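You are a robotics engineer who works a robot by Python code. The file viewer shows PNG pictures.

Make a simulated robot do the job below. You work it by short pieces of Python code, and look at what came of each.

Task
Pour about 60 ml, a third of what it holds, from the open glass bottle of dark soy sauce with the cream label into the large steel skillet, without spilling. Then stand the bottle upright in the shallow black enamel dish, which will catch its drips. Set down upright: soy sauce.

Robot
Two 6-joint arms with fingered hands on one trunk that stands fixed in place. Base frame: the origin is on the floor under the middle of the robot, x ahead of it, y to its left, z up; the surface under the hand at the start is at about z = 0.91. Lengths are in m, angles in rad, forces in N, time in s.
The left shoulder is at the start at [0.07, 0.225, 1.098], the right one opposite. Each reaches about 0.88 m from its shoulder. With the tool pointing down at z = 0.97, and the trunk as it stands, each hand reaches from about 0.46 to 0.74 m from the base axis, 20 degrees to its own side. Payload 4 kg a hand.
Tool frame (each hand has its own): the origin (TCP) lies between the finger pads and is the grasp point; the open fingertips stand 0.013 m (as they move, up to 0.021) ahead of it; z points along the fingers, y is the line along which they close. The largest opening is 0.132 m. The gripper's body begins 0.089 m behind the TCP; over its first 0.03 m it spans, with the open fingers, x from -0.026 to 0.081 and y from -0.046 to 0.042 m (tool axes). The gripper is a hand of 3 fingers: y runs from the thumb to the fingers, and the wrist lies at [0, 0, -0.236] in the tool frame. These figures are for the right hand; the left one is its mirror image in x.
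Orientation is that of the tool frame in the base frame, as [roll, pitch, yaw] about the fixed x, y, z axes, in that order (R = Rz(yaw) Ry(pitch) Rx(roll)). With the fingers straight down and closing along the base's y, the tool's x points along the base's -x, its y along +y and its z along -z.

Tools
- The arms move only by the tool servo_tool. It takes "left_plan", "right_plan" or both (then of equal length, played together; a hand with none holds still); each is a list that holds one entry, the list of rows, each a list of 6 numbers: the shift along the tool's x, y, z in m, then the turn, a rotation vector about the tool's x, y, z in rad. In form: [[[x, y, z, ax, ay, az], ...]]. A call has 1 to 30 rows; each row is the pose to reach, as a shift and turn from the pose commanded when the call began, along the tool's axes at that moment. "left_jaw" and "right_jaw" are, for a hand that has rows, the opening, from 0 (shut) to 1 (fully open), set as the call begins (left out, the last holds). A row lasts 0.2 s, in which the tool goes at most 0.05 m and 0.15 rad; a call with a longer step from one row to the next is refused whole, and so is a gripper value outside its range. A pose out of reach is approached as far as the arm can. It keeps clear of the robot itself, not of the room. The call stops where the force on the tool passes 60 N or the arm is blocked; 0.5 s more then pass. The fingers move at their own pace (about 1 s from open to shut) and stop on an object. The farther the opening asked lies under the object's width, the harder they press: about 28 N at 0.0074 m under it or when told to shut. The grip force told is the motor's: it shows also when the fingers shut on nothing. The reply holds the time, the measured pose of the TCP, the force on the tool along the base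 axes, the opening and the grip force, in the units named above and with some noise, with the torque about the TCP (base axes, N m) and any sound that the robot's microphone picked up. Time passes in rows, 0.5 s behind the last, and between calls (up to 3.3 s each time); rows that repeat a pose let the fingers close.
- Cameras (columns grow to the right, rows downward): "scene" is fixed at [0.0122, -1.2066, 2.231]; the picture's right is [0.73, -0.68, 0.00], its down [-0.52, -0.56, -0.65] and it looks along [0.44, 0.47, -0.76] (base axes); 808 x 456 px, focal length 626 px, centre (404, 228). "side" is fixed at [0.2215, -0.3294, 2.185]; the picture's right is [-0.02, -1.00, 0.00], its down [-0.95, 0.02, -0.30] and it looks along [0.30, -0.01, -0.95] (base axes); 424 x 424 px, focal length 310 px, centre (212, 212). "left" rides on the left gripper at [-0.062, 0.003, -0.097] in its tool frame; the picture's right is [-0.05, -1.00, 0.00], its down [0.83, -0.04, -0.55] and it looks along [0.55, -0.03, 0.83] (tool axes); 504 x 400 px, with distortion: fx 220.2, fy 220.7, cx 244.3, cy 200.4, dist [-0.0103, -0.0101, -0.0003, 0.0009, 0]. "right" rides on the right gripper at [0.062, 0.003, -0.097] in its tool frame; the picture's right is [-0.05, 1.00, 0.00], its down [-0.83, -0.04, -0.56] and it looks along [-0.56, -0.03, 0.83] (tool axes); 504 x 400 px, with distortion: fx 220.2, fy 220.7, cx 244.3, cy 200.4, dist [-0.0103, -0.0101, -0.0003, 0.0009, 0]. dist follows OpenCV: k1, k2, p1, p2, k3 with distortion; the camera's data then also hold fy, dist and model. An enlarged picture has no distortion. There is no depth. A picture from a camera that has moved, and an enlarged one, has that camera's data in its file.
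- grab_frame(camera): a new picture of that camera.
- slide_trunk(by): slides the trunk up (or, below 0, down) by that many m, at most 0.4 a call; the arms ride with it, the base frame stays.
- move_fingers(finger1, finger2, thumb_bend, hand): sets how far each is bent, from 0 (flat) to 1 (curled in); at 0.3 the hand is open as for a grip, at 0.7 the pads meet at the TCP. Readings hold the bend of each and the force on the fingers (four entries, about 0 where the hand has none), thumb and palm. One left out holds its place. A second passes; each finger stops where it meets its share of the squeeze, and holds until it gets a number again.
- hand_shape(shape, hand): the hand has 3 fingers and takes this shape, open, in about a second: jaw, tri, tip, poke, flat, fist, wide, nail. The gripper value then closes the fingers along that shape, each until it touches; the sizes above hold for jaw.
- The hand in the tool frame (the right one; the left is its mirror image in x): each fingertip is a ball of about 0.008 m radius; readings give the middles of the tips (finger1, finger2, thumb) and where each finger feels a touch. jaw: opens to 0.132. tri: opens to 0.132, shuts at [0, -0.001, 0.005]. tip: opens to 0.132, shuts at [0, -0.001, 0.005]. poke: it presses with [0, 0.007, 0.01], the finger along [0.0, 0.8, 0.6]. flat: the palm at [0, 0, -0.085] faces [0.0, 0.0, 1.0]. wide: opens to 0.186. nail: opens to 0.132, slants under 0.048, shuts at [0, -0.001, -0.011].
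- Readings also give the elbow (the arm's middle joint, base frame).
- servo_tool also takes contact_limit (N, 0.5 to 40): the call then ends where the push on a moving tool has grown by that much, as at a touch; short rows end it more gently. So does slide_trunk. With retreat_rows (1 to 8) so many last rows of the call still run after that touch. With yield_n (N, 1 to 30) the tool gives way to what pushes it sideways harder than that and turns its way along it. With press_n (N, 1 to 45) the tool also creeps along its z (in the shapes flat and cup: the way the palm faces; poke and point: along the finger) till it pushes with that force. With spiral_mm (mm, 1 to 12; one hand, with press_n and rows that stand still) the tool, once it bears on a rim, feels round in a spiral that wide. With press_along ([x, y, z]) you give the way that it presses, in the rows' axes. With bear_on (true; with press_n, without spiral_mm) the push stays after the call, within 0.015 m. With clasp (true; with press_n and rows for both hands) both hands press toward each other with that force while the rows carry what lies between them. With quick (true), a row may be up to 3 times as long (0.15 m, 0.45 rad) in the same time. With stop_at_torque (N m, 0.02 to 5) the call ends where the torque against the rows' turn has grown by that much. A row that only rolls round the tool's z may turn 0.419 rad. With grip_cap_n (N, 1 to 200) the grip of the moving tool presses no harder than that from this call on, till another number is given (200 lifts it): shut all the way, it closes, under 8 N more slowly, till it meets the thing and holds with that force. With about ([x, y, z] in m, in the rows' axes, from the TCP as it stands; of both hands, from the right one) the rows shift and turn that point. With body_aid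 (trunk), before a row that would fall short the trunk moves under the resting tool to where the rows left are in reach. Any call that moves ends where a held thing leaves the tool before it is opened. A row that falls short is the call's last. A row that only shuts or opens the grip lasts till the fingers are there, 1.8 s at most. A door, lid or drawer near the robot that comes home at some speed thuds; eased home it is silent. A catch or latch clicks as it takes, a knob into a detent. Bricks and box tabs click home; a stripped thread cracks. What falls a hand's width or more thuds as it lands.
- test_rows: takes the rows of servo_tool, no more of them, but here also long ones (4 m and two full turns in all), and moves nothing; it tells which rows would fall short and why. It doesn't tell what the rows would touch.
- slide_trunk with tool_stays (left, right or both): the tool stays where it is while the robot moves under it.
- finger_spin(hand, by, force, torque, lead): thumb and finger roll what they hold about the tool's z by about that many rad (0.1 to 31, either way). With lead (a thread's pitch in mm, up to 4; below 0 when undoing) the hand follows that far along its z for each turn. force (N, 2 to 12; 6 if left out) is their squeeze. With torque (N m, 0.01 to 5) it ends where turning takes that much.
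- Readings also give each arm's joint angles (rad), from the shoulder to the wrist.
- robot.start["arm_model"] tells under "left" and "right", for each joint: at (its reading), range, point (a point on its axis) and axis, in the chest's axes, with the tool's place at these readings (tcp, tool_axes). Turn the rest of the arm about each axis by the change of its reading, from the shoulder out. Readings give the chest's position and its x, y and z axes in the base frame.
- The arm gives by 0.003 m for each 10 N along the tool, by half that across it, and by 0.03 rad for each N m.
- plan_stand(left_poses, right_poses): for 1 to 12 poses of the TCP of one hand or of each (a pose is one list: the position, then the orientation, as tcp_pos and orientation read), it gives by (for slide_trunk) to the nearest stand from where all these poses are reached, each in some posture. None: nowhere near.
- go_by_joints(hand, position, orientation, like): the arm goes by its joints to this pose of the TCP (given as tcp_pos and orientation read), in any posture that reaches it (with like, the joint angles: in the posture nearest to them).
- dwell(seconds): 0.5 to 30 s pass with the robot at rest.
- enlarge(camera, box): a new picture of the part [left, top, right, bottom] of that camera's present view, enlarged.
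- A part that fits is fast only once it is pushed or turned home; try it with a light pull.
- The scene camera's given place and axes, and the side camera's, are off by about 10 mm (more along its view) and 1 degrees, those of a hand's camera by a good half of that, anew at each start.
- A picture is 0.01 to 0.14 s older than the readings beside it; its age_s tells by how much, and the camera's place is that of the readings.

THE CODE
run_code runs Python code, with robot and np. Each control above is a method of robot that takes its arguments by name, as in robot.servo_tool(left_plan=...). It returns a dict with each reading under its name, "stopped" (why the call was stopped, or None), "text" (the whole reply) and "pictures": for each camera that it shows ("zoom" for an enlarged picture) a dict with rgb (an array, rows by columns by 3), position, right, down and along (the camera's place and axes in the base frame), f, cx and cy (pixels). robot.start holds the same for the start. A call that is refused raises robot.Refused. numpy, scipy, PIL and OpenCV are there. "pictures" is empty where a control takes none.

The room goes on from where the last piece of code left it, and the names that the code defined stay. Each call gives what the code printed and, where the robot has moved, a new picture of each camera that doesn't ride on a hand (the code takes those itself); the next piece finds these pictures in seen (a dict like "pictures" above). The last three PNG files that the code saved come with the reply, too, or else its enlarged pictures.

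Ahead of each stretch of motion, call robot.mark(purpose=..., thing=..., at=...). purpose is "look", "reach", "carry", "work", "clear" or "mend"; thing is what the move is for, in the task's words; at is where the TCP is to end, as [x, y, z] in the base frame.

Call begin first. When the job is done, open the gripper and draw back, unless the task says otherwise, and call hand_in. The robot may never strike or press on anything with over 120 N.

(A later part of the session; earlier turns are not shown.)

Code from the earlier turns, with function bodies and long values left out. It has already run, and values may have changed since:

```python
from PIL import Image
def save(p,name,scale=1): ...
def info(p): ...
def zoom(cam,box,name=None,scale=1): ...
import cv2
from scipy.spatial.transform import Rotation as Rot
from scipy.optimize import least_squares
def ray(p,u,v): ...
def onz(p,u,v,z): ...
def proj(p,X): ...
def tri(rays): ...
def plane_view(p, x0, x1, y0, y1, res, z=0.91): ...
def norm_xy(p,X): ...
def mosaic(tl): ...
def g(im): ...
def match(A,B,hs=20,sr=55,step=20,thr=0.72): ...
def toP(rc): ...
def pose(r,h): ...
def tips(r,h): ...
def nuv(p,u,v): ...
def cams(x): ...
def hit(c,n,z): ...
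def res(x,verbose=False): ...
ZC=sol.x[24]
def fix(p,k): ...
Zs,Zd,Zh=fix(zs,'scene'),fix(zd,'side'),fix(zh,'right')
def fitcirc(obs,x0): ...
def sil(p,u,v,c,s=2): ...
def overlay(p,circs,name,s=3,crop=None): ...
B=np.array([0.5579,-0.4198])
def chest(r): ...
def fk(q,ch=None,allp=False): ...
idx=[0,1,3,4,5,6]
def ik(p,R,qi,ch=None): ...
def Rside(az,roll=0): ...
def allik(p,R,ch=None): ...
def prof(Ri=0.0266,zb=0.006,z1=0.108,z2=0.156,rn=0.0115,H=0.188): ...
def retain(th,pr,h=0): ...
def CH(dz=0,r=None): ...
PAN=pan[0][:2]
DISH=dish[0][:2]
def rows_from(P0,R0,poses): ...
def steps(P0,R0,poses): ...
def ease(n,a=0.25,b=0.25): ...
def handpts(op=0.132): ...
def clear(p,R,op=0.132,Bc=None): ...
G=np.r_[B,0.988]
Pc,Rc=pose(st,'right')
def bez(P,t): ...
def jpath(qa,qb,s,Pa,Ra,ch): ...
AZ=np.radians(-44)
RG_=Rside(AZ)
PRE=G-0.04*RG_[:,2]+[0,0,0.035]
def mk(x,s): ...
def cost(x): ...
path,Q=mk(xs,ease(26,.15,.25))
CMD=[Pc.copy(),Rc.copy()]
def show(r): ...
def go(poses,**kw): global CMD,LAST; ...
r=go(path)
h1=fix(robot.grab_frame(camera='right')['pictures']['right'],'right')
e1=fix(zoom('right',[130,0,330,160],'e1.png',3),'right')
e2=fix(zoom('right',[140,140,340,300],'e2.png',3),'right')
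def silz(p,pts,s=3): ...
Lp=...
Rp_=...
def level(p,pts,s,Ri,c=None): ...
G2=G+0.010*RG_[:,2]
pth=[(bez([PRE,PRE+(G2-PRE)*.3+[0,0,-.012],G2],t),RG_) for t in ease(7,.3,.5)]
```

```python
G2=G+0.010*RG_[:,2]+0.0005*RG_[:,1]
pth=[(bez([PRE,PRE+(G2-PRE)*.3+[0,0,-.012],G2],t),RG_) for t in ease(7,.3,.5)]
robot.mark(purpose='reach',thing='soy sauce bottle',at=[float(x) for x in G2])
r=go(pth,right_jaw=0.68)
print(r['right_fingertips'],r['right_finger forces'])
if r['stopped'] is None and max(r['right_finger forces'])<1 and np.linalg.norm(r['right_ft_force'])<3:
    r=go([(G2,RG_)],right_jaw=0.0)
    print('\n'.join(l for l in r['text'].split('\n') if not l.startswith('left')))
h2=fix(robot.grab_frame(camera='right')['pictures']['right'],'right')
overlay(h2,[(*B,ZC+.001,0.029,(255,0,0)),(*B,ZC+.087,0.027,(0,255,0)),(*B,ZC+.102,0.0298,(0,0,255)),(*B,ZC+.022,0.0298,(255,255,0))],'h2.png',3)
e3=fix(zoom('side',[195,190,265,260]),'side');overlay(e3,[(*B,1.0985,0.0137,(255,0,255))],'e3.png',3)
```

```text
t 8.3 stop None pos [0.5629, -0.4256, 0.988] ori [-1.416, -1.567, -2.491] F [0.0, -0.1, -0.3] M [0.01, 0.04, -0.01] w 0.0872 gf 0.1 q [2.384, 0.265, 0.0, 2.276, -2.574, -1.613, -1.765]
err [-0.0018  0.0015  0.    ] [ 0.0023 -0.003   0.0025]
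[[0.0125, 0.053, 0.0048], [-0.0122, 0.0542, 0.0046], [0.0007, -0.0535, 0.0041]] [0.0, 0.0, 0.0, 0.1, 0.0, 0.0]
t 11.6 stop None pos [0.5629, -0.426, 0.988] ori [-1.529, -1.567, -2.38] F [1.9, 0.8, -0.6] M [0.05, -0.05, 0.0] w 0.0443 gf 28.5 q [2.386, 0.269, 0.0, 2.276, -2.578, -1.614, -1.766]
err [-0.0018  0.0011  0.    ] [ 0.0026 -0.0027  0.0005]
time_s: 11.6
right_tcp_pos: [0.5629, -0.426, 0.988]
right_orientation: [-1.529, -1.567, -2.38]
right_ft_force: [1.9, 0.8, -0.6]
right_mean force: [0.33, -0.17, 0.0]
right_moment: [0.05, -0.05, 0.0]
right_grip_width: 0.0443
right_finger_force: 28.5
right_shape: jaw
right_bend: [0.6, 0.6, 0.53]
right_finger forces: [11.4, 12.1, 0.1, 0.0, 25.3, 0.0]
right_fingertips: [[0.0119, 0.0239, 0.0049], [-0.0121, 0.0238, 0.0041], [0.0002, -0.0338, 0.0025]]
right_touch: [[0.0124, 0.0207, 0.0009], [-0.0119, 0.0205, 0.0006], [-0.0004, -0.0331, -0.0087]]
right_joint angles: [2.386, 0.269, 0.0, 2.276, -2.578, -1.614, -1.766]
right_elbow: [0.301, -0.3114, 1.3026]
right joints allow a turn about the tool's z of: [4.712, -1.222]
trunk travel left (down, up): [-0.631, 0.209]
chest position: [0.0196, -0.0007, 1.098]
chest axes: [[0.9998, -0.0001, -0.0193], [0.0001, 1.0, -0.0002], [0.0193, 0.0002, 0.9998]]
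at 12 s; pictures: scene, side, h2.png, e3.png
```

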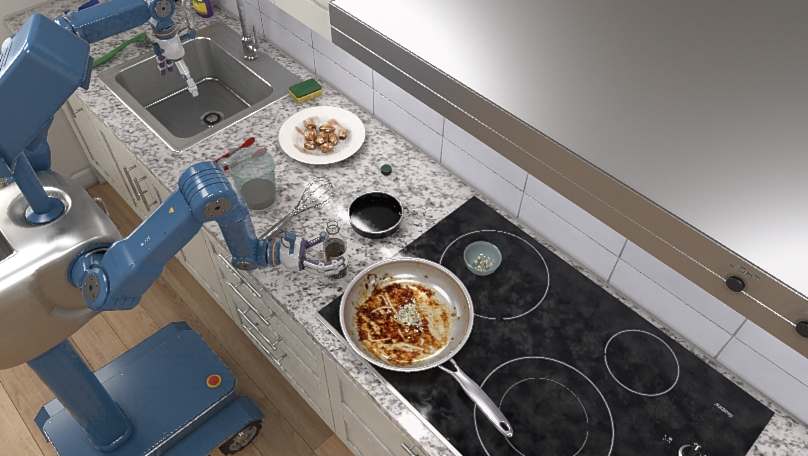

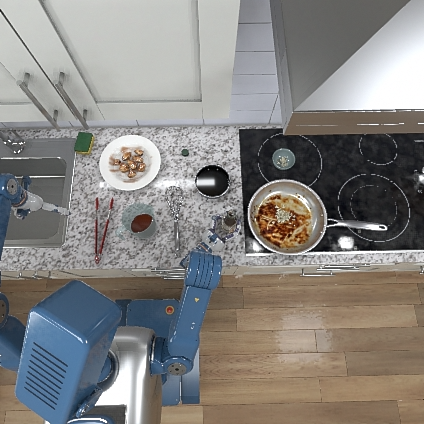

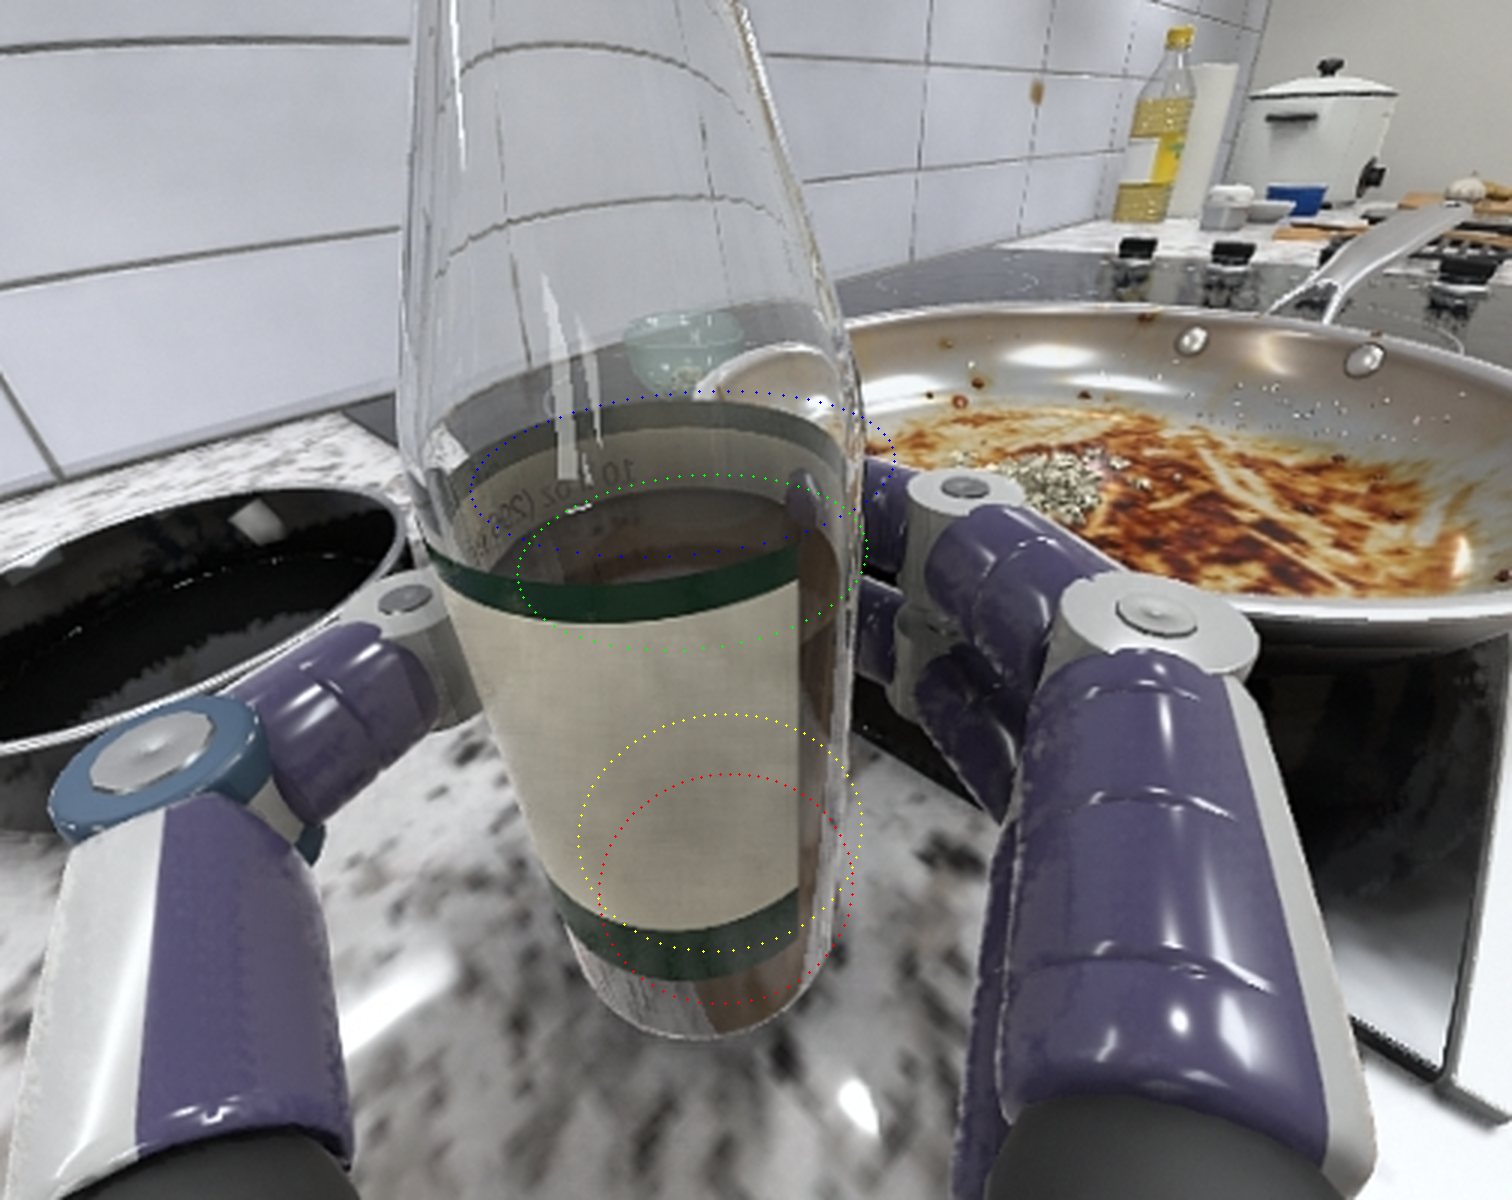

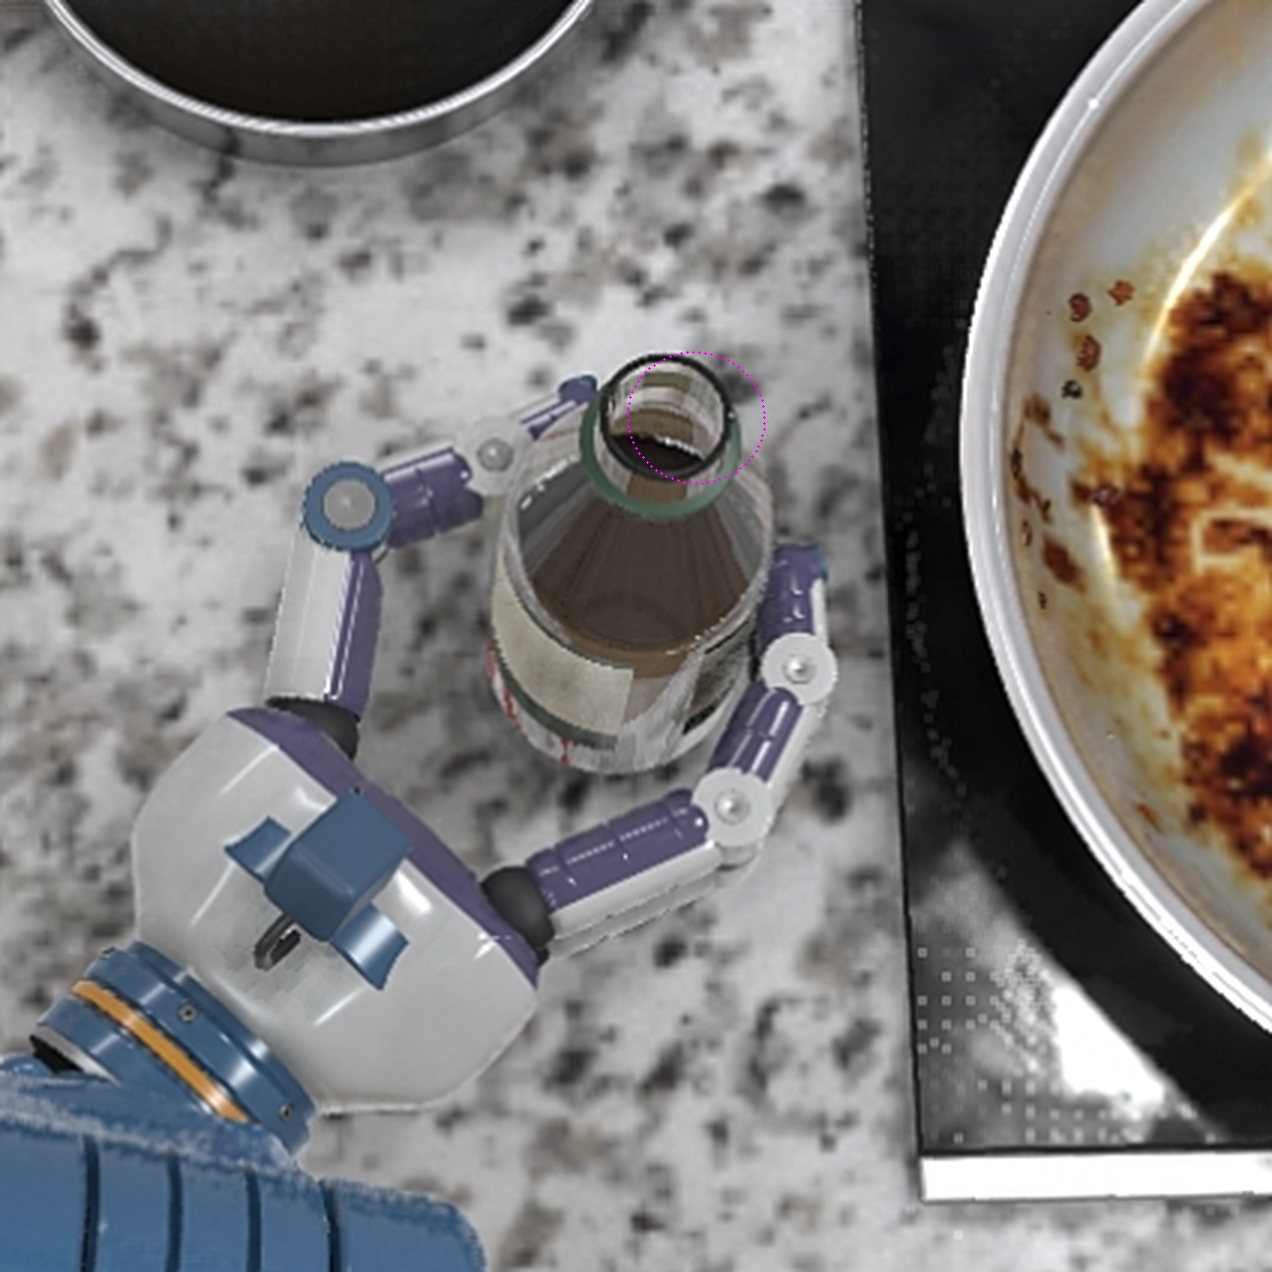

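```python
BOXL=[100,100,420,354]
ref=fix(zoom('right',BOXL,'ref.png',3),'right');rref=LAST
ms=fix(zoom('scene',[280,215,400,283],'ms.png',2),'scene')
md=fix(zoom('side',[205,195,257,247],'md.png',2),'side')
```

```text
at 12 s; pictures: ref.png, ms.png, md.png
```

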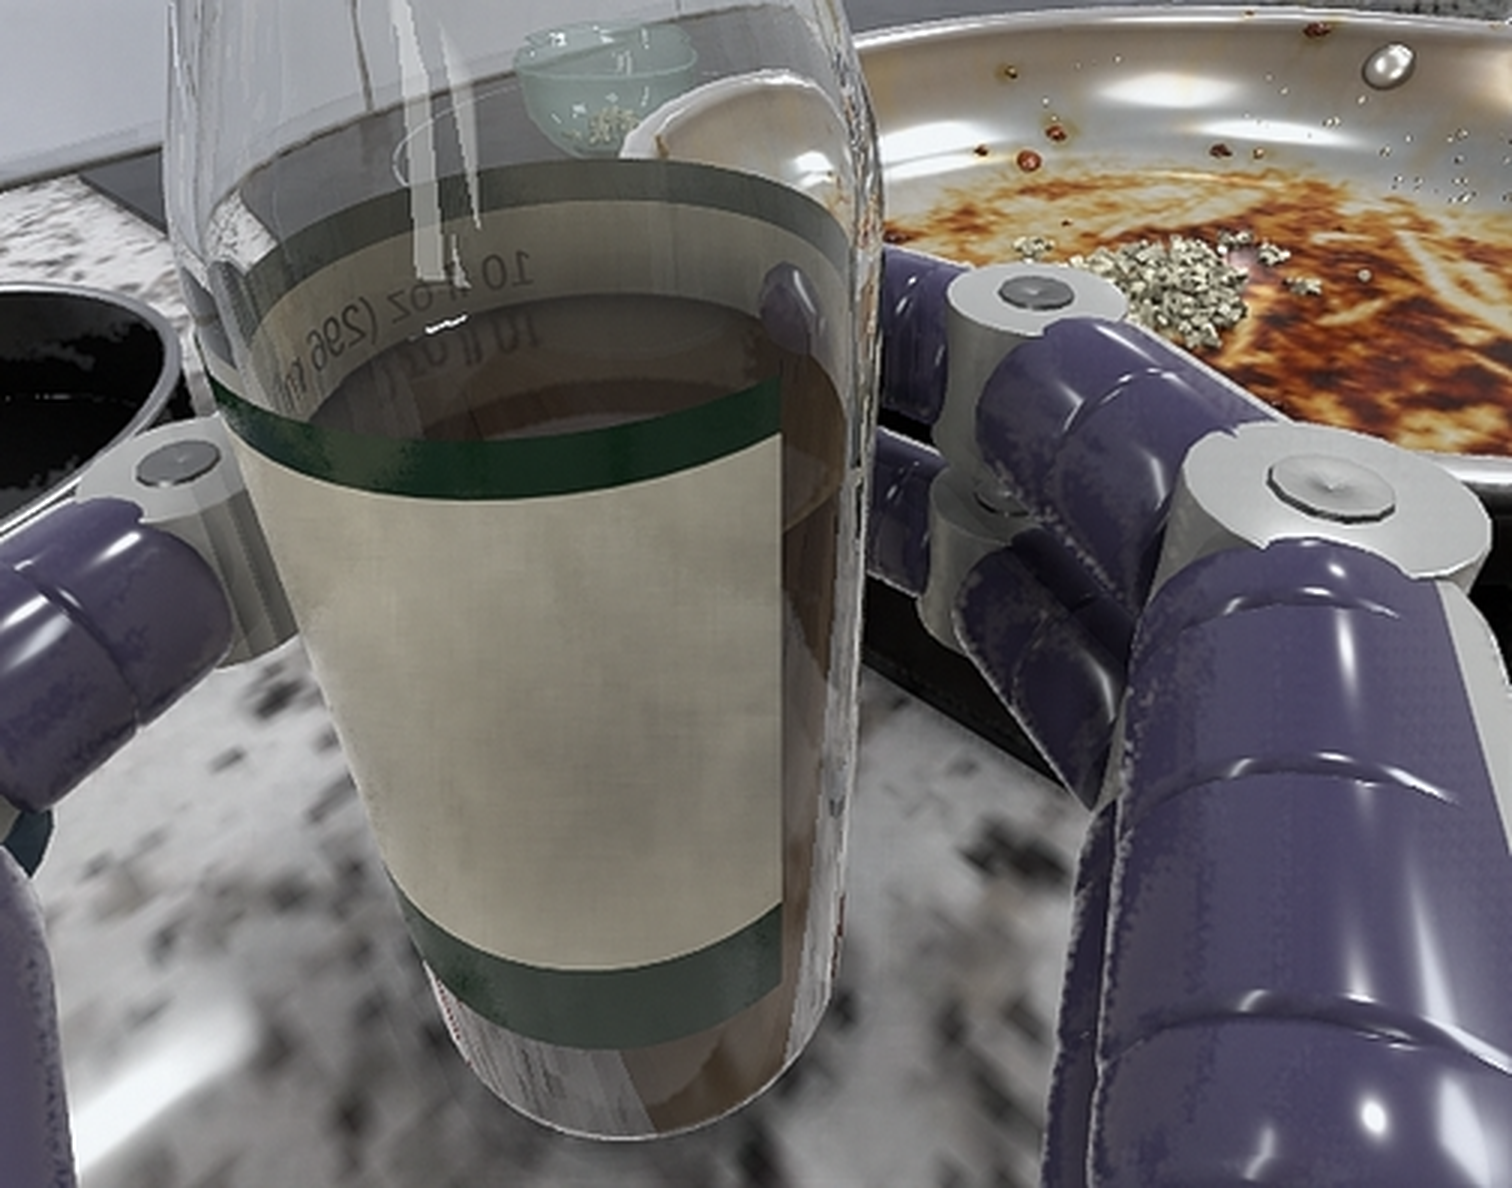

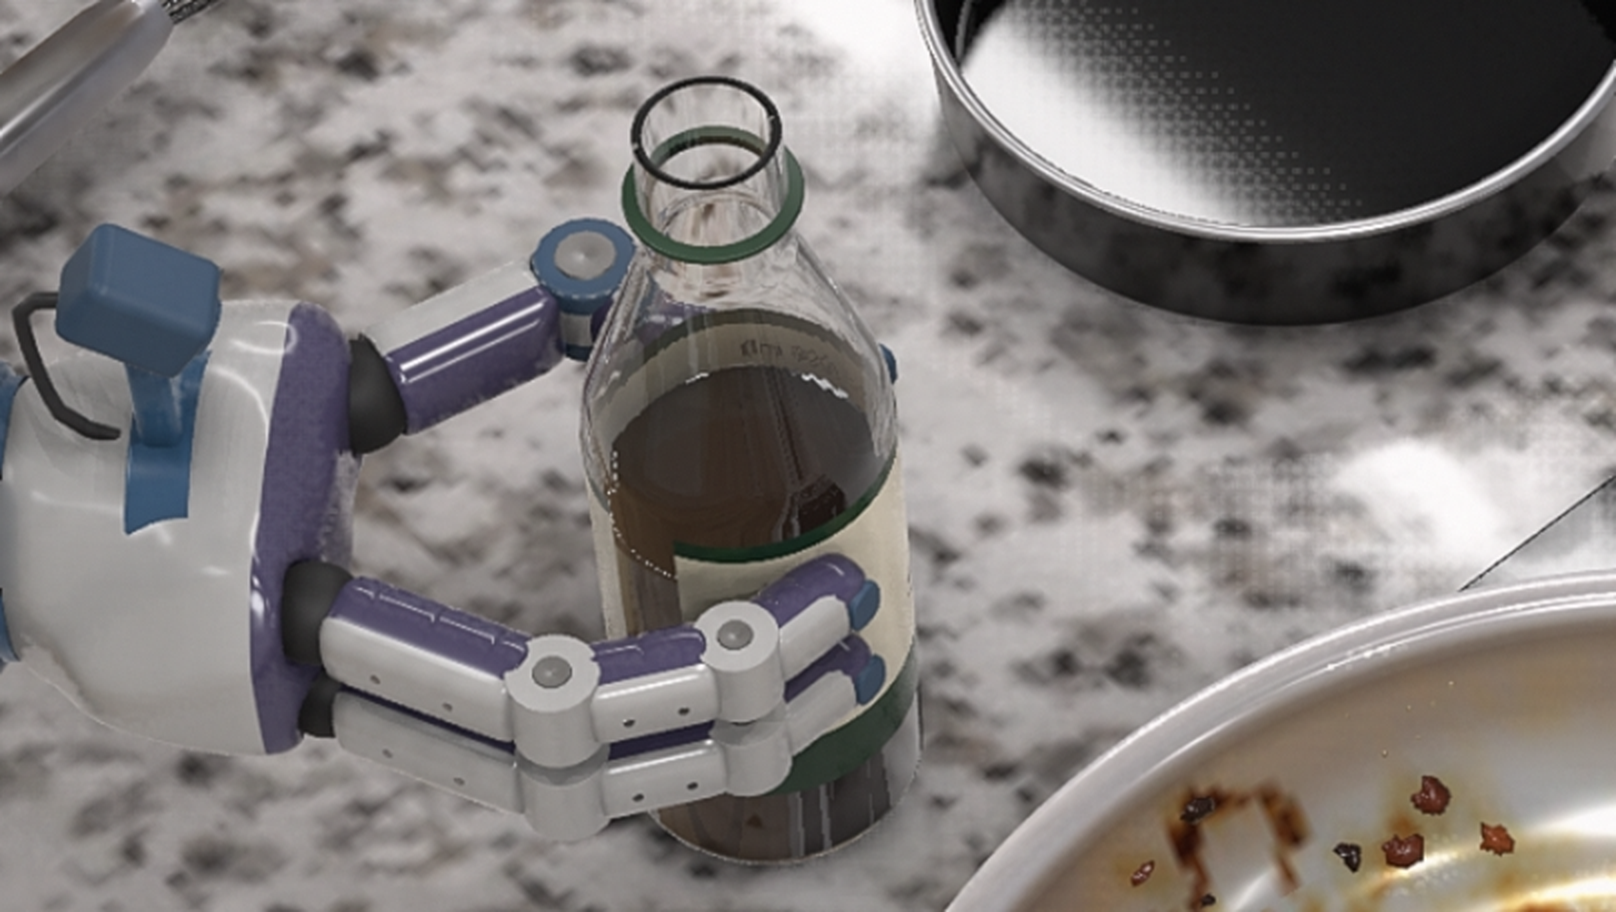

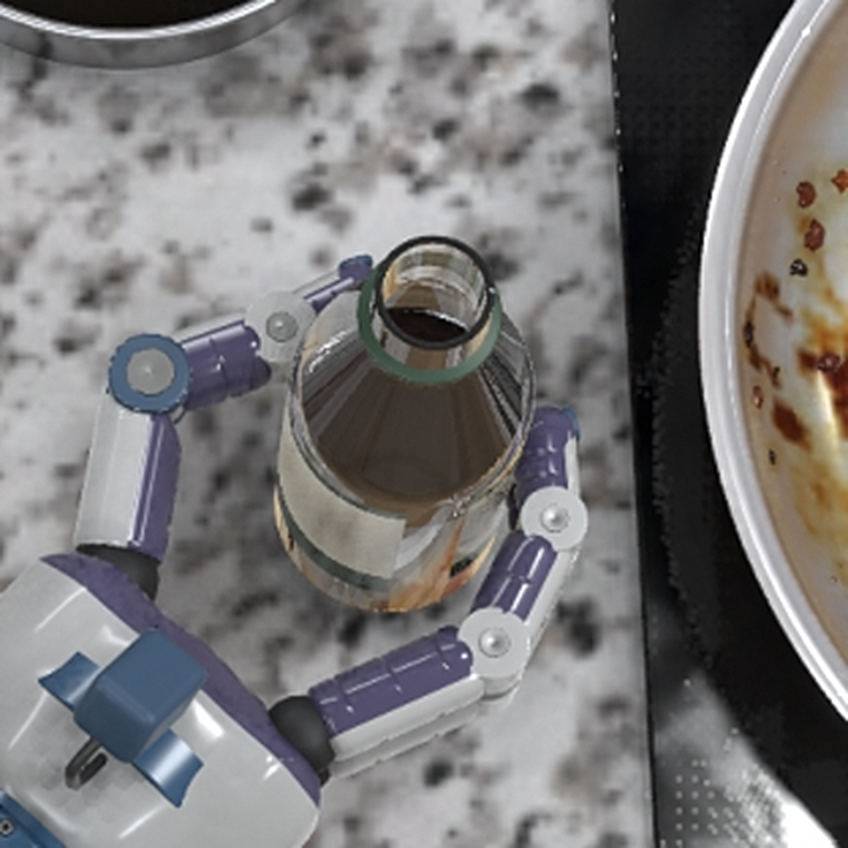

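```python
M,_=tri([ray(ms,706/2-.25,132/2-.25),ray(md,435.5/2-.25,293/2-.25)]);print('mouth',M,_)
print('orig mouth by same pair',tri([ray(Zs,770/2-.25,138/2-.25),ray(Zd,401/2-.25,255/2-.25)]))
print('shift by side',onz(md,435.5/2-.25,293/2-.25,1.0985)-onz(Zd,401/2-.25,255/2-.25,1.0985),'by scene',onz(ms,706/2-.25,132/2-.25,1.0985)-onz(Zs,770/2-.25,138/2-.25,1.0985))
from scipy.ndimage import map_coordinates
def totool(p,r):
    P,R=pose(r,'right');q=dict(p);q['position']=R.T@(p['position']-P)
    for k in('right','down','along'): q[k]=R.T@p[k]
    return q
CT=totool(ref,rref);print(info(CT))
RL=0.0298
def bframe(x):
    # x: base point in tool (3), rotvec (3); bottle axes: 0=up, angle from -z toward +y
    return x[:3],Rot.from_rotvec(x[3:6]).as_matrix()
def bpt(x,h,phi,r=RL):
    o,R=bframe(x);h=np.broadcast_to(h,np.broadcast(h,phi).shape);phi=np.broadcast_to(phi,h.shape)
    return o+np.stack([h,r*np.sin(phi),-r*np.cos(phi)],1)@R.T
def model_edges(x,L):
    ph=np.linspace(-1.15,L[2]-.06,24);hh=np.linspace(L[1]+.004,L[0]-.003,20)
    o,R=bframe(x);c=(CT['position']-o)@R;a=np.arctan2(c[1],-c[2]);ps=a-np.arccos(RL/np.hypot(c[1],c[2]))
    return [bpt(x,L[0],ph),bpt(x,L[1],ph),bpt(x,hh,L[2]),bpt(x,hh,ps)]
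def edgefit(img,x,L,free_L=False,win=(12,6,3,3),name=None):
    im=cv2.GaussianBlur(img.astype(np.float32),(0,0),.7);ch=im[...,0]*1.0+im[...,1]*.6-im[...,2]*.6
    x=np.array(x,float);L=np.array(L,float)
    for w in win:
        E=model_edges(x,L);obs=[]
        cen=proj(CT,bpt(x,np.array([.065]),np.array([0.])))[0]
        for k,e in enumerate(E):
            uv=proj(CT,e);t=np.gradient(uv,axis=0);n=np.c_[t[:,1],-t[:,0]];n/=np.linalg.norm(n,axis=1)[:,None]
            n*=np.sign(np.median(((uv-cen)*n).sum(1)))
            ds=np.arange(-w,w+.01,.1);pp=uv[:,None]+ds[None,:,None]*n[:,None]
            v=map_coordinates(ch,[pp[...,1],pp[...,0]],order=3);gr=-np.gradient(v,axis=1)
            if k==3: gr=np.abs(gr)
            j=gr.argmax(1);obs.append((uv+ds[j][:,None]*n,n,np.minimum(1,gr.max(1)/1.2)*(1 if k<3 else .5)))
        def f(y):
            E=model_edges(y[:6],y[6:] if free_L else L)
            r=np.concatenate([((proj(CT,e)-o)*n).sum(1)*wt for e,(o,n,wt) in zip(E,obs)])
            return np.r_[r,(y[0]-x[0])*1e4*free_L,(y[3]-x[3])*1e3*free_L]
        s=least_squares(f,np.r_[x,L] if free_L else x,loss='cauchy',f_scale=.3,x_scale=.01)
        x=s.x[:6]
        if free_L: L=s.x[6:]
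    if name:
        o=np.array(Image.fromarray(img).resize((img.shape[1]*3,img.shape[0]*3),Image.LANCZOS))
        for e in model_edges(x,L):
            for u,v in (proj(CT,e)+.5)*3-.5: cv2.circle(o,(int(round(u)),int(round(v))),2,(255,0,0),-1)
        Image.fromarray(o).save(name)
    return x,L,np.median(np.abs(s.fun))
Pg,Rg=pose(rref,'right')
xb=np.r_[Rg.T@(np.r_[M[:2],ZC]-Pg),0,0,0];print(xb)
def ang(u,v):
    o,d=ray(CT,u/3,v/3);oc=o[1:]-xb[1:3];a=d[1:]@d[1:];b=oc@d[1:];t=(-b-np.sqrt(b*b-a*(oc@oc-RL**2)))/a;P=o+t*d-xb[:3];return P[0],np.arctan2(P[1],-P[2])
print(ang(781,433),ang(781,900),ang(480,499),ang(590,970))
xb0,LB,e=edgefit(ref['rgb'],xb,[ang(480,499)[0],ang(590,970)[0],ang(781,600)[1]],True,name='fit.png');print(xb0,LB,e)
print('axis in base',Rg@bframe(xb0)[1][:,0],'base',Pg+Rg@xb0[:3],'mouth',Pg+Rg@(xb0[:3]+.188*bframe(xb0)[1][:,0]))
```

```text
mouth [ 0.5581 -0.4141  1.0992] [np.float64(0.0003395579363814789), np.float64(0.00033955793638157047)]
orig mouth by same pair (array([ 0.5577, -0.4201,  1.0987]), [np.float64(0.00018988374080341483), np.float64(0.0001898837408034827)])
shift by side [0.0004 0.006  0.    ] by scene [0.0008 0.0064 0.    ]
{'position': array([ 0.0597,  0.0082, -0.0993]), 'right': array([-0.0479,  0.9988,  0.0032]), 'down': array([-0.8274, -0.0379, -0.5602]), 'along': array([-0.5594, -0.0296,  0.8284]), 'f': 336.5, 'cx': 227.1, 'cy': 155.2, 'age_s': 0.041}
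[-0.0776 -0.0049 -0.0118  0.      0.      0.    ]
(np.float64(0.09660221037304602), np.float64(0.6690062563173844)) (np.float64(0.03623860947843174), np.float64(0.6892610584502104)) (np.float64(0.09600326713727536), np.float64(-0.11141672229481493)) (np.float64(0.03522713151819341), np.float64(-0.0497671150138188))
code20:20: RuntimeWarning: invalid value encountered in arccos
  o,R=bframe(x);c=(CT['position']-o)@R;a=np.arctan2(c[1],-c[2]);ps=a-np.arccos(RL/np.hypot(c[1],c[2]))
[-0.0776 -0.0051 -0.014   0.      0.0004 -0.0079] [0.0978 0.0395 0.6975] 0.09051878716889256
axis in base [0.0025 0.0033 1.    ] base [ 0.5565 -0.4124  0.9104] mouth [ 0.557  -0.4118  1.0984]
at 12 s; pictures: fit.png
```

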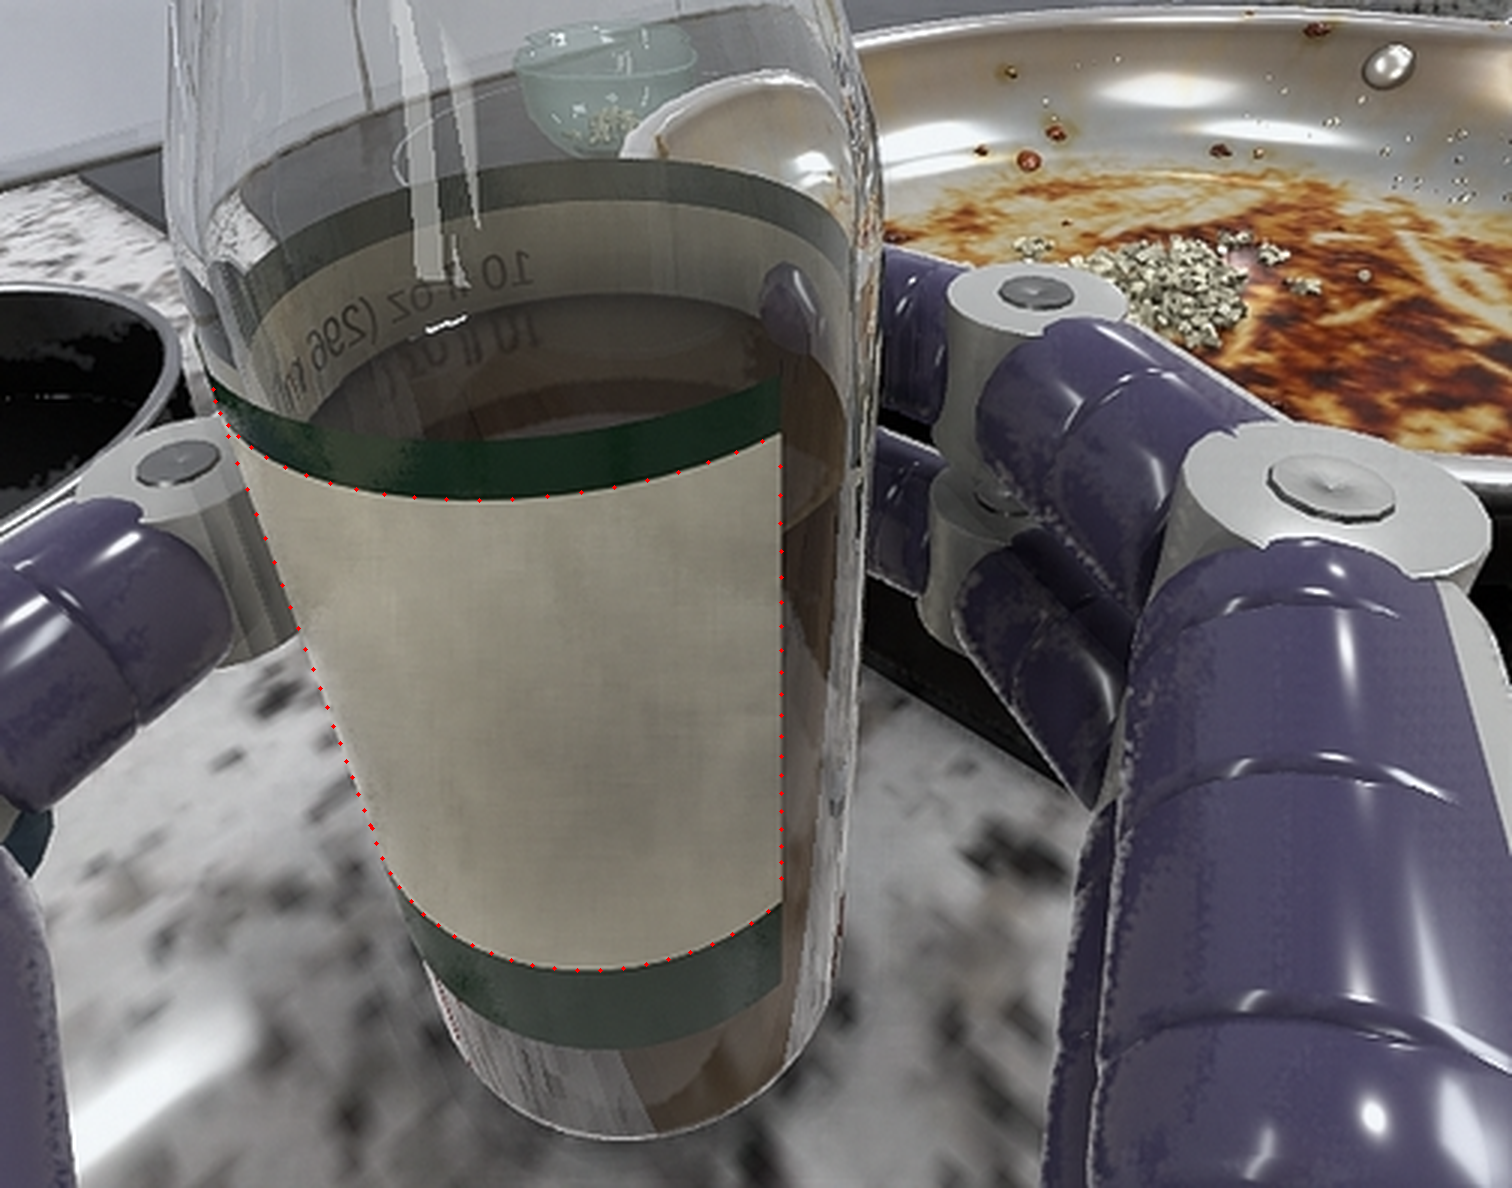

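```python
UP=Rg.T@np.array([0,0,1.])           # bottle axis in tool
BASE=np.array([-0.0776,-0.005,-0.0125])
MOUTH=BASE+0.188*UP
def gripped_pts():
    P=[]
    for x in (.012,-.012):
        ch=np.array([[x,.032,-.085],[x,.05,-.042],[x,.037,-.013],[x,.024,.005]])
        for a,b in zip(ch,ch[1:]):
            for t in np.linspace(0,1,4): P.append(np.r_[a+(b-a)*t,.0125])
    ch=np.array([[0,-.03,-.085],[0,-.058,-.045],[0,-.042,-.014],[0,-.034,.003]])
    for a,b in zip(ch,ch[1:]):
        for t in np.linspace(0,1,4): P.append(np.r_[a+(b-a)*t,.013])
    P+=[[0,.018,-.11,.03],[0,-.018,-.11,.03],[0,0,-.13,.044],[0,0,-.16,.042],[0,0,-.19,.042],[0,0,-.236,.058],[.062,0,-.1,.022]]
    for h in np.linspace(0,.11,12):
        for ph in np.linspace(0,2*np.pi,16,endpoint=False): P.append(np.r_[BASE+h*UP+.03*np.array([0,np.sin(ph),np.cos(ph)]),0])
    return np.array(P)
GP=gripped_pts()
def clear2(p,R):
    W=p+GP[:,:3]@R.T;r=GP[:,3]
    cp=(np.hypot(np.hypot(*(W[:,:2]-PAN).T)-.159,W[:,2]-.964)-r-.003).min()
    cd=(np.hypot(np.hypot(*(W[:,:2]-DISH).T)-.075,W[:,2]-.944)-r-.002).min()
    return np.array([cp,cd,(W[:,2]-r-ZC).min()])
AP=np.radians(-54);pd=Rside(AP)[:,1]
Rp=Rside(AP,np.radians(85));TP=np.r_[PAN,0]+0.005*pd-Rp@MOUTH;TP[2]=1.037
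print('TP',TP,'mouth',TP+Rp@MOUTH)
N=28;s=ease(N,.15,.3);car=[]
sm=lambda x:(lambda u:u*u*(3-2*u))(np.clip(x,0,1))
for i,t in enumerate(s):
    u=(i+1)/N
    p=bez([CMD[0],CMD[0]+[0,0,.10],CMD[0]+[.02,0,.115],TP+[0,.03,.04],TP],min(1,t))
    car.append((p,Rside(AZ+(AP-AZ)*sm((u-.1)/.6),np.radians(74)*sm((u-.25)/.75))))
print(steps(*CMD,car));q=np.array(LAST['right_joint angles'])
for p,R in car+[(TP,Rside(AP,np.radians(87)))]:
    q,e=ik(p,R,q,CH());print(np.round(p,3),round(np.degrees(np.arccos(np.clip((R@UP)[2],-1,1))),1),np.round(q[idx],2),round(e,4),np.round(clear2(p,R),3))
print(robot.test_rows(right_plan=[rows_from(*CMD,car+[(TP,Rside(AP,np.radians(88)))])])['text'])
```

```text
TP [ 0.6746 -0.5989  1.037 ] mouth [ 0.5787 -0.6532  1.0523]
(np.float64(0.014848238589415743), 0.09243362202463686)
[ 0.565 -0.427  0.991] 0.2 [ 2.39  0.27  2.27 -2.57 -1.6  -1.78] 0.0 [0.033 0.092 0.003]
[ 0.565 -0.427  1.   ] 0.2 [ 2.43  0.27  2.28 -2.57 -1.59 -1.8 ] 0.0 [0.036 0.096 0.012]
[ 0.565 -0.427  1.012] 0.2 [ 2.47  0.28  2.29 -2.57 -1.57 -1.82] 0.0 [0.042 0.096 0.024]
[ 0.566 -0.428  1.025] 0.2 [ 2.51  0.28  2.3  -2.56 -1.55 -1.85] 0.0 [0.044 0.096 0.037]
[ 0.568 -0.429  1.037] 0.2 [ 2.55  0.28  2.3  -2.55 -1.52 -1.88] 0.0 [0.043 0.096 0.049]
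[ 0.57  -0.431  1.047] 0.2 [ 2.58  0.28  2.29 -2.53 -1.5  -1.91] 0.0 [0.041 0.096 0.059]
[ 0.573 -0.433  1.056] 0.2 [ 2.61  0.28  2.28 -2.52 -1.48 -1.93] 0.0 [0.04  0.097 0.068]
[ 0.577 -0.437  1.063] 0.3 [ 2.62  0.28  2.26 -2.5  -1.46 -1.95] 0.0 [0.04  0.097 0.075]
[ 0.581 -0.441  1.069] 1.7 [ 2.63  0.29  2.24 -2.49 -1.44 -1.95] 0.0 [0.041 0.097 0.08 ]
[ 0.586 -0.447  1.074] 3.9 [ 2.64  0.3   2.21 -2.47 -1.43 -1.94] 0.0 [0.041 0.096 0.084]
[ 0.592 -0.454  1.078] 6.8 [ 2.63  0.31  2.18 -2.47 -1.41 -1.91] 0.0 [0.041 0.095 0.087]
[ 0.598 -0.462  1.08 ] 10.4 [ 2.63  0.32  2.14 -2.46 -1.4  -1.88] 0.0 [0.04  0.094 0.089]
[ 0.605 -0.471  1.081] 14.5 [ 2.61  0.34  2.1  -2.46 -1.39 -1.83] 0.0 [0.039 0.093 0.089]
[ 0.612 -0.481  1.082] 19.0 [ 2.6   0.36  2.06 -2.47 -1.38 -1.78] 0.0 [0.037 0.094 0.09 ]
[ 0.619 -0.492  1.081] 23.8 [ 2.58  0.38  2.02 -2.47 -1.37 -1.71] 0.0 [0.036 0.095 0.089]
[ 0.627 -0.503  1.079] 28.9 [ 2.56  0.4   1.97 -2.48 -1.35 -1.65] 0.0 [0.035 0.097 0.089]
[ 0.635 -0.515  1.077] 34.1 [ 2.54  0.43  1.92 -2.49 -1.34 -1.57] 0.0 [0.034 0.099 0.089]
[ 0.642 -0.528  1.074] 39.4 [ 2.51  0.45  1.88 -2.51 -1.32 -1.5 ] 0.0 [0.033 0.1   0.088]
[ 0.649 -0.54   1.07 ] 44.7 [ 2.49  0.47  1.83 -2.53 -1.3  -1.42] 0.0 [0.032 0.102 0.087]
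[ 0.656 -0.552  1.066] 49.7 [ 2.47  0.49  1.78 -2.55 -1.28 -1.34] 0.0 [0.031 0.104 0.087]
[ 0.662 -0.564  1.061] 54.6 [ 2.44  0.51  1.74 -2.57 -1.26 -1.26] 0.0 [0.03  0.107 0.086]
[ 0.667 -0.574  1.056] 59.1 [ 2.42  0.53  1.7  -2.59 -1.24 -1.18] 0.0 [0.029 0.111 0.084]
[ 0.67  -0.583  1.051] 63.2 [ 2.4   0.54  1.67 -2.6  -1.22 -1.11] 0.0 [0.029 0.114 0.078]
[ 0.673 -0.589  1.046] 66.8 [ 2.38  0.55  1.65 -2.62 -1.21 -1.04] 0.0 [0.028 0.117 0.073]
[ 0.674 -0.594  1.042] 69.7 [ 2.36  0.56  1.64 -2.63 -1.2  -0.98] 0.0 [0.028 0.118 0.068]
[ 0.674 -0.597  1.04 ] 71.9 [ 2.35  0.57  1.63 -2.63 -1.2  -0.94] 0.0 [0.028 0.117 0.065]
[ 0.675 -0.598  1.038] 73.3 [ 2.35  0.57  1.62 -2.64 -1.2  -0.91] 0.0 [0.027 0.116 0.063]
[ 0.675 -0.599  1.037] 73.8 [ 2.35  0.57  1.62 -2.64 -1.2  -0.91] 0.0 [0.026 0.116 0.063]
[ 0.675 -0.599  1.037] 86.8 [ 2.35  0.57  1.62 -2.64 -1.2  -0.68] 0.0 [0.025 0.116 0.064]
every row is in reach
right fingertips at the last pose, as now bent (base frame): [[0.667, -0.609, 1.014], [0.685, -0.594, 1.014], [0.677, -0.599, 1.072]]
at 12 s; pictures: scene, side
```

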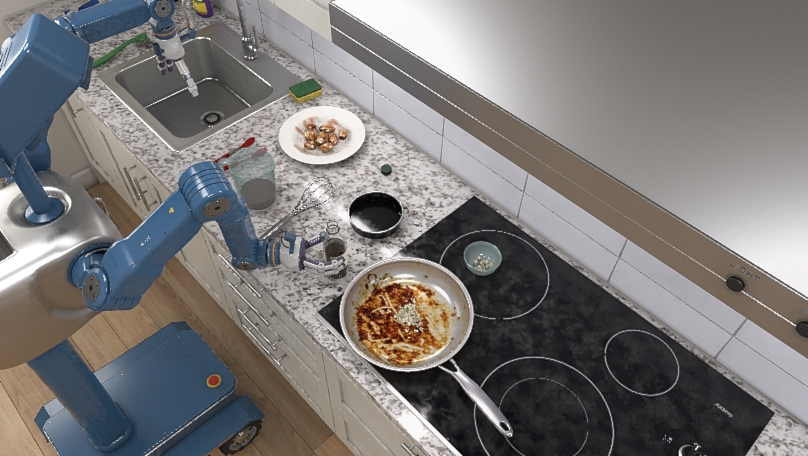

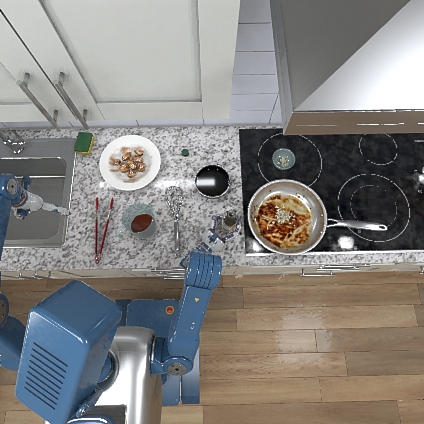

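```python
TP[2]=1.028;car=[]
for i,t in enumerate(s):
    u=(i+1)/N
    p=bez([CMD[0],CMD[0]+[0,0,.10],CMD[0]+[.02,0,.115],TP+[0,.03,.045],TP],min(1,t))
    car.append((p,Rside(AZ+(AP-AZ)*sm((u-.1)/.6),np.radians(74)*sm((u-.25)/.75))))
print(np.min([clear2(p,R) for p,R in car],0))
robot.mark(purpose='carry',thing='soy sauce bottle',at=[float(x) for x in TP])
r=go(car)
def rt(r): print('\n'.join(l for l in r['text'].split('\n') if not l.startswith(('left','trunk','chest'))))
rt(r)
robot.mark(purpose='work',thing='pour soy sauce into the skillet',at=[float(x) for x in TP])
d0=robot.dwell(seconds=2);rt(d0)
def inhand(r,x=None,name=None):
    z=zoom('right',BOXL)
    x,_,e=edgefit(z['rgb'],xb0 if x is None else x,LB,name=name)
    dR=bframe(x)[1]@bframe(xb0)[1].T;P,R=pose(r,'right');up=R@dR@UP
    print('shift',x[:3]+.07*bframe(x)[1][:,0]-xb0[:3]-.07*bframe(xb0)[1][:,0],'rot deg',np.degrees(Rot.from_matrix(dR).as_rotvec()),'fit',round(e,3),'tilt',np.degrees(np.arccos(np.clip(up[2],-1,1))),'tool tilt',np.degrees(np.arccos(np.clip((R@UP)[2],-1,1))))
    return x,z
x1,z74=inhand(d0,name='fit.png')
h3=fix(robot.grab_frame(camera='right')['pictures']['right'],'right');save(h3,'h3.png',3)
ms=fix(zoom('scene',[350,210,510,300],'ms.png',2),'scene')
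```

```text
[0.017  0.0919 0.0031]
t 17.7 stop None pos [0.6741, -0.599, 1.028] ori [-1.571, -0.277, -2.508] F [0.5, -2.7, -3.9] M [-0.07, -0.01, 0.0] w 0.0325 gf 27.7 q [2.332, 0.574, 0.0, 1.623, -2.651, -1.206, -0.887]
err [-0.0005 -0.0001  0.    ] [ 0.0015 -0.0017  0.0052]
time_s: 17.7
right_tcp_pos: [0.6741, -0.599, 1.028]
right_orientation: [-1.571, -0.277, -2.508]
right_ft_force: [0.5, -2.7, -3.9]
right_moment: [-0.07, -0.01, 0.0]
right_grip_width: 0.0325
right_finger_force: 27.7
right_shape: jaw
right_bend: [0.65, 0.64, 0.58]
right_finger forces: [2.6, 3.7, 0.0, 0.1, 0.1, 0.0]
right_fingertips: [[0.012, 0.0168, 0.0026], [-0.0112, 0.0184, 0.0043], [-0.0006, -0.0234, 0.0008]]
right_touch: [[0.0116, 0.0305, -0.0261], [-0.0124, 0.0316, -0.0258], -]
right_joint angles: [2.332, 0.574, 0.0, 1.623, -2.651, -1.206, -0.887]
right_elbow: [0.2839, -0.3995, 1.261]
right joints allow a turn about the tool's z of: [3.84, -2.094]
time_s: 19.7
right_tcp_pos: [0.674, -0.5987, 1.0277]
right_orientation: [-1.568, -0.283, -2.508]
right_ft_force: [0.2, 0.0, -4.6]
right_mean force: [0.02, 0.05, -4.39]
right_moment: [-0.28, -0.04, -0.02]
right_grip_width: 0.0086
right_finger_force: 27.7
right_shape: jaw
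right_bend: [0.75, 0.74, 0.66]
right_finger forces: [2.6, 28.1, 0.1, 0.0, 27.7, 0.1]
right_fingertips: [[0.012, -0.0036, 0.0008], [-0.0121, 0.0004, 0.0009], [0.0001, -0.0082, -0.0019]]
right_touch: [[0.0094, 0.0249, -0.0517], [-0.0138, 0.0284, -0.0541], [0.0011, -0.0302, -0.063]]
right_joint angles: [2.328, 0.572, 0.0, 1.623, -2.655, -1.211, -0.885]
right_elbow: [0.291, -0.3979, 1.2635]
shift [-0.0036  0.0011  0.0009] rot deg [-1.6607 -3.0591 -2.2049] fit 0.168 tilt 71.4251365000693 tool tilt 73.56794647637659
at 20 s; pictures: scene, side, fit.png, h3.png, ms.png
```

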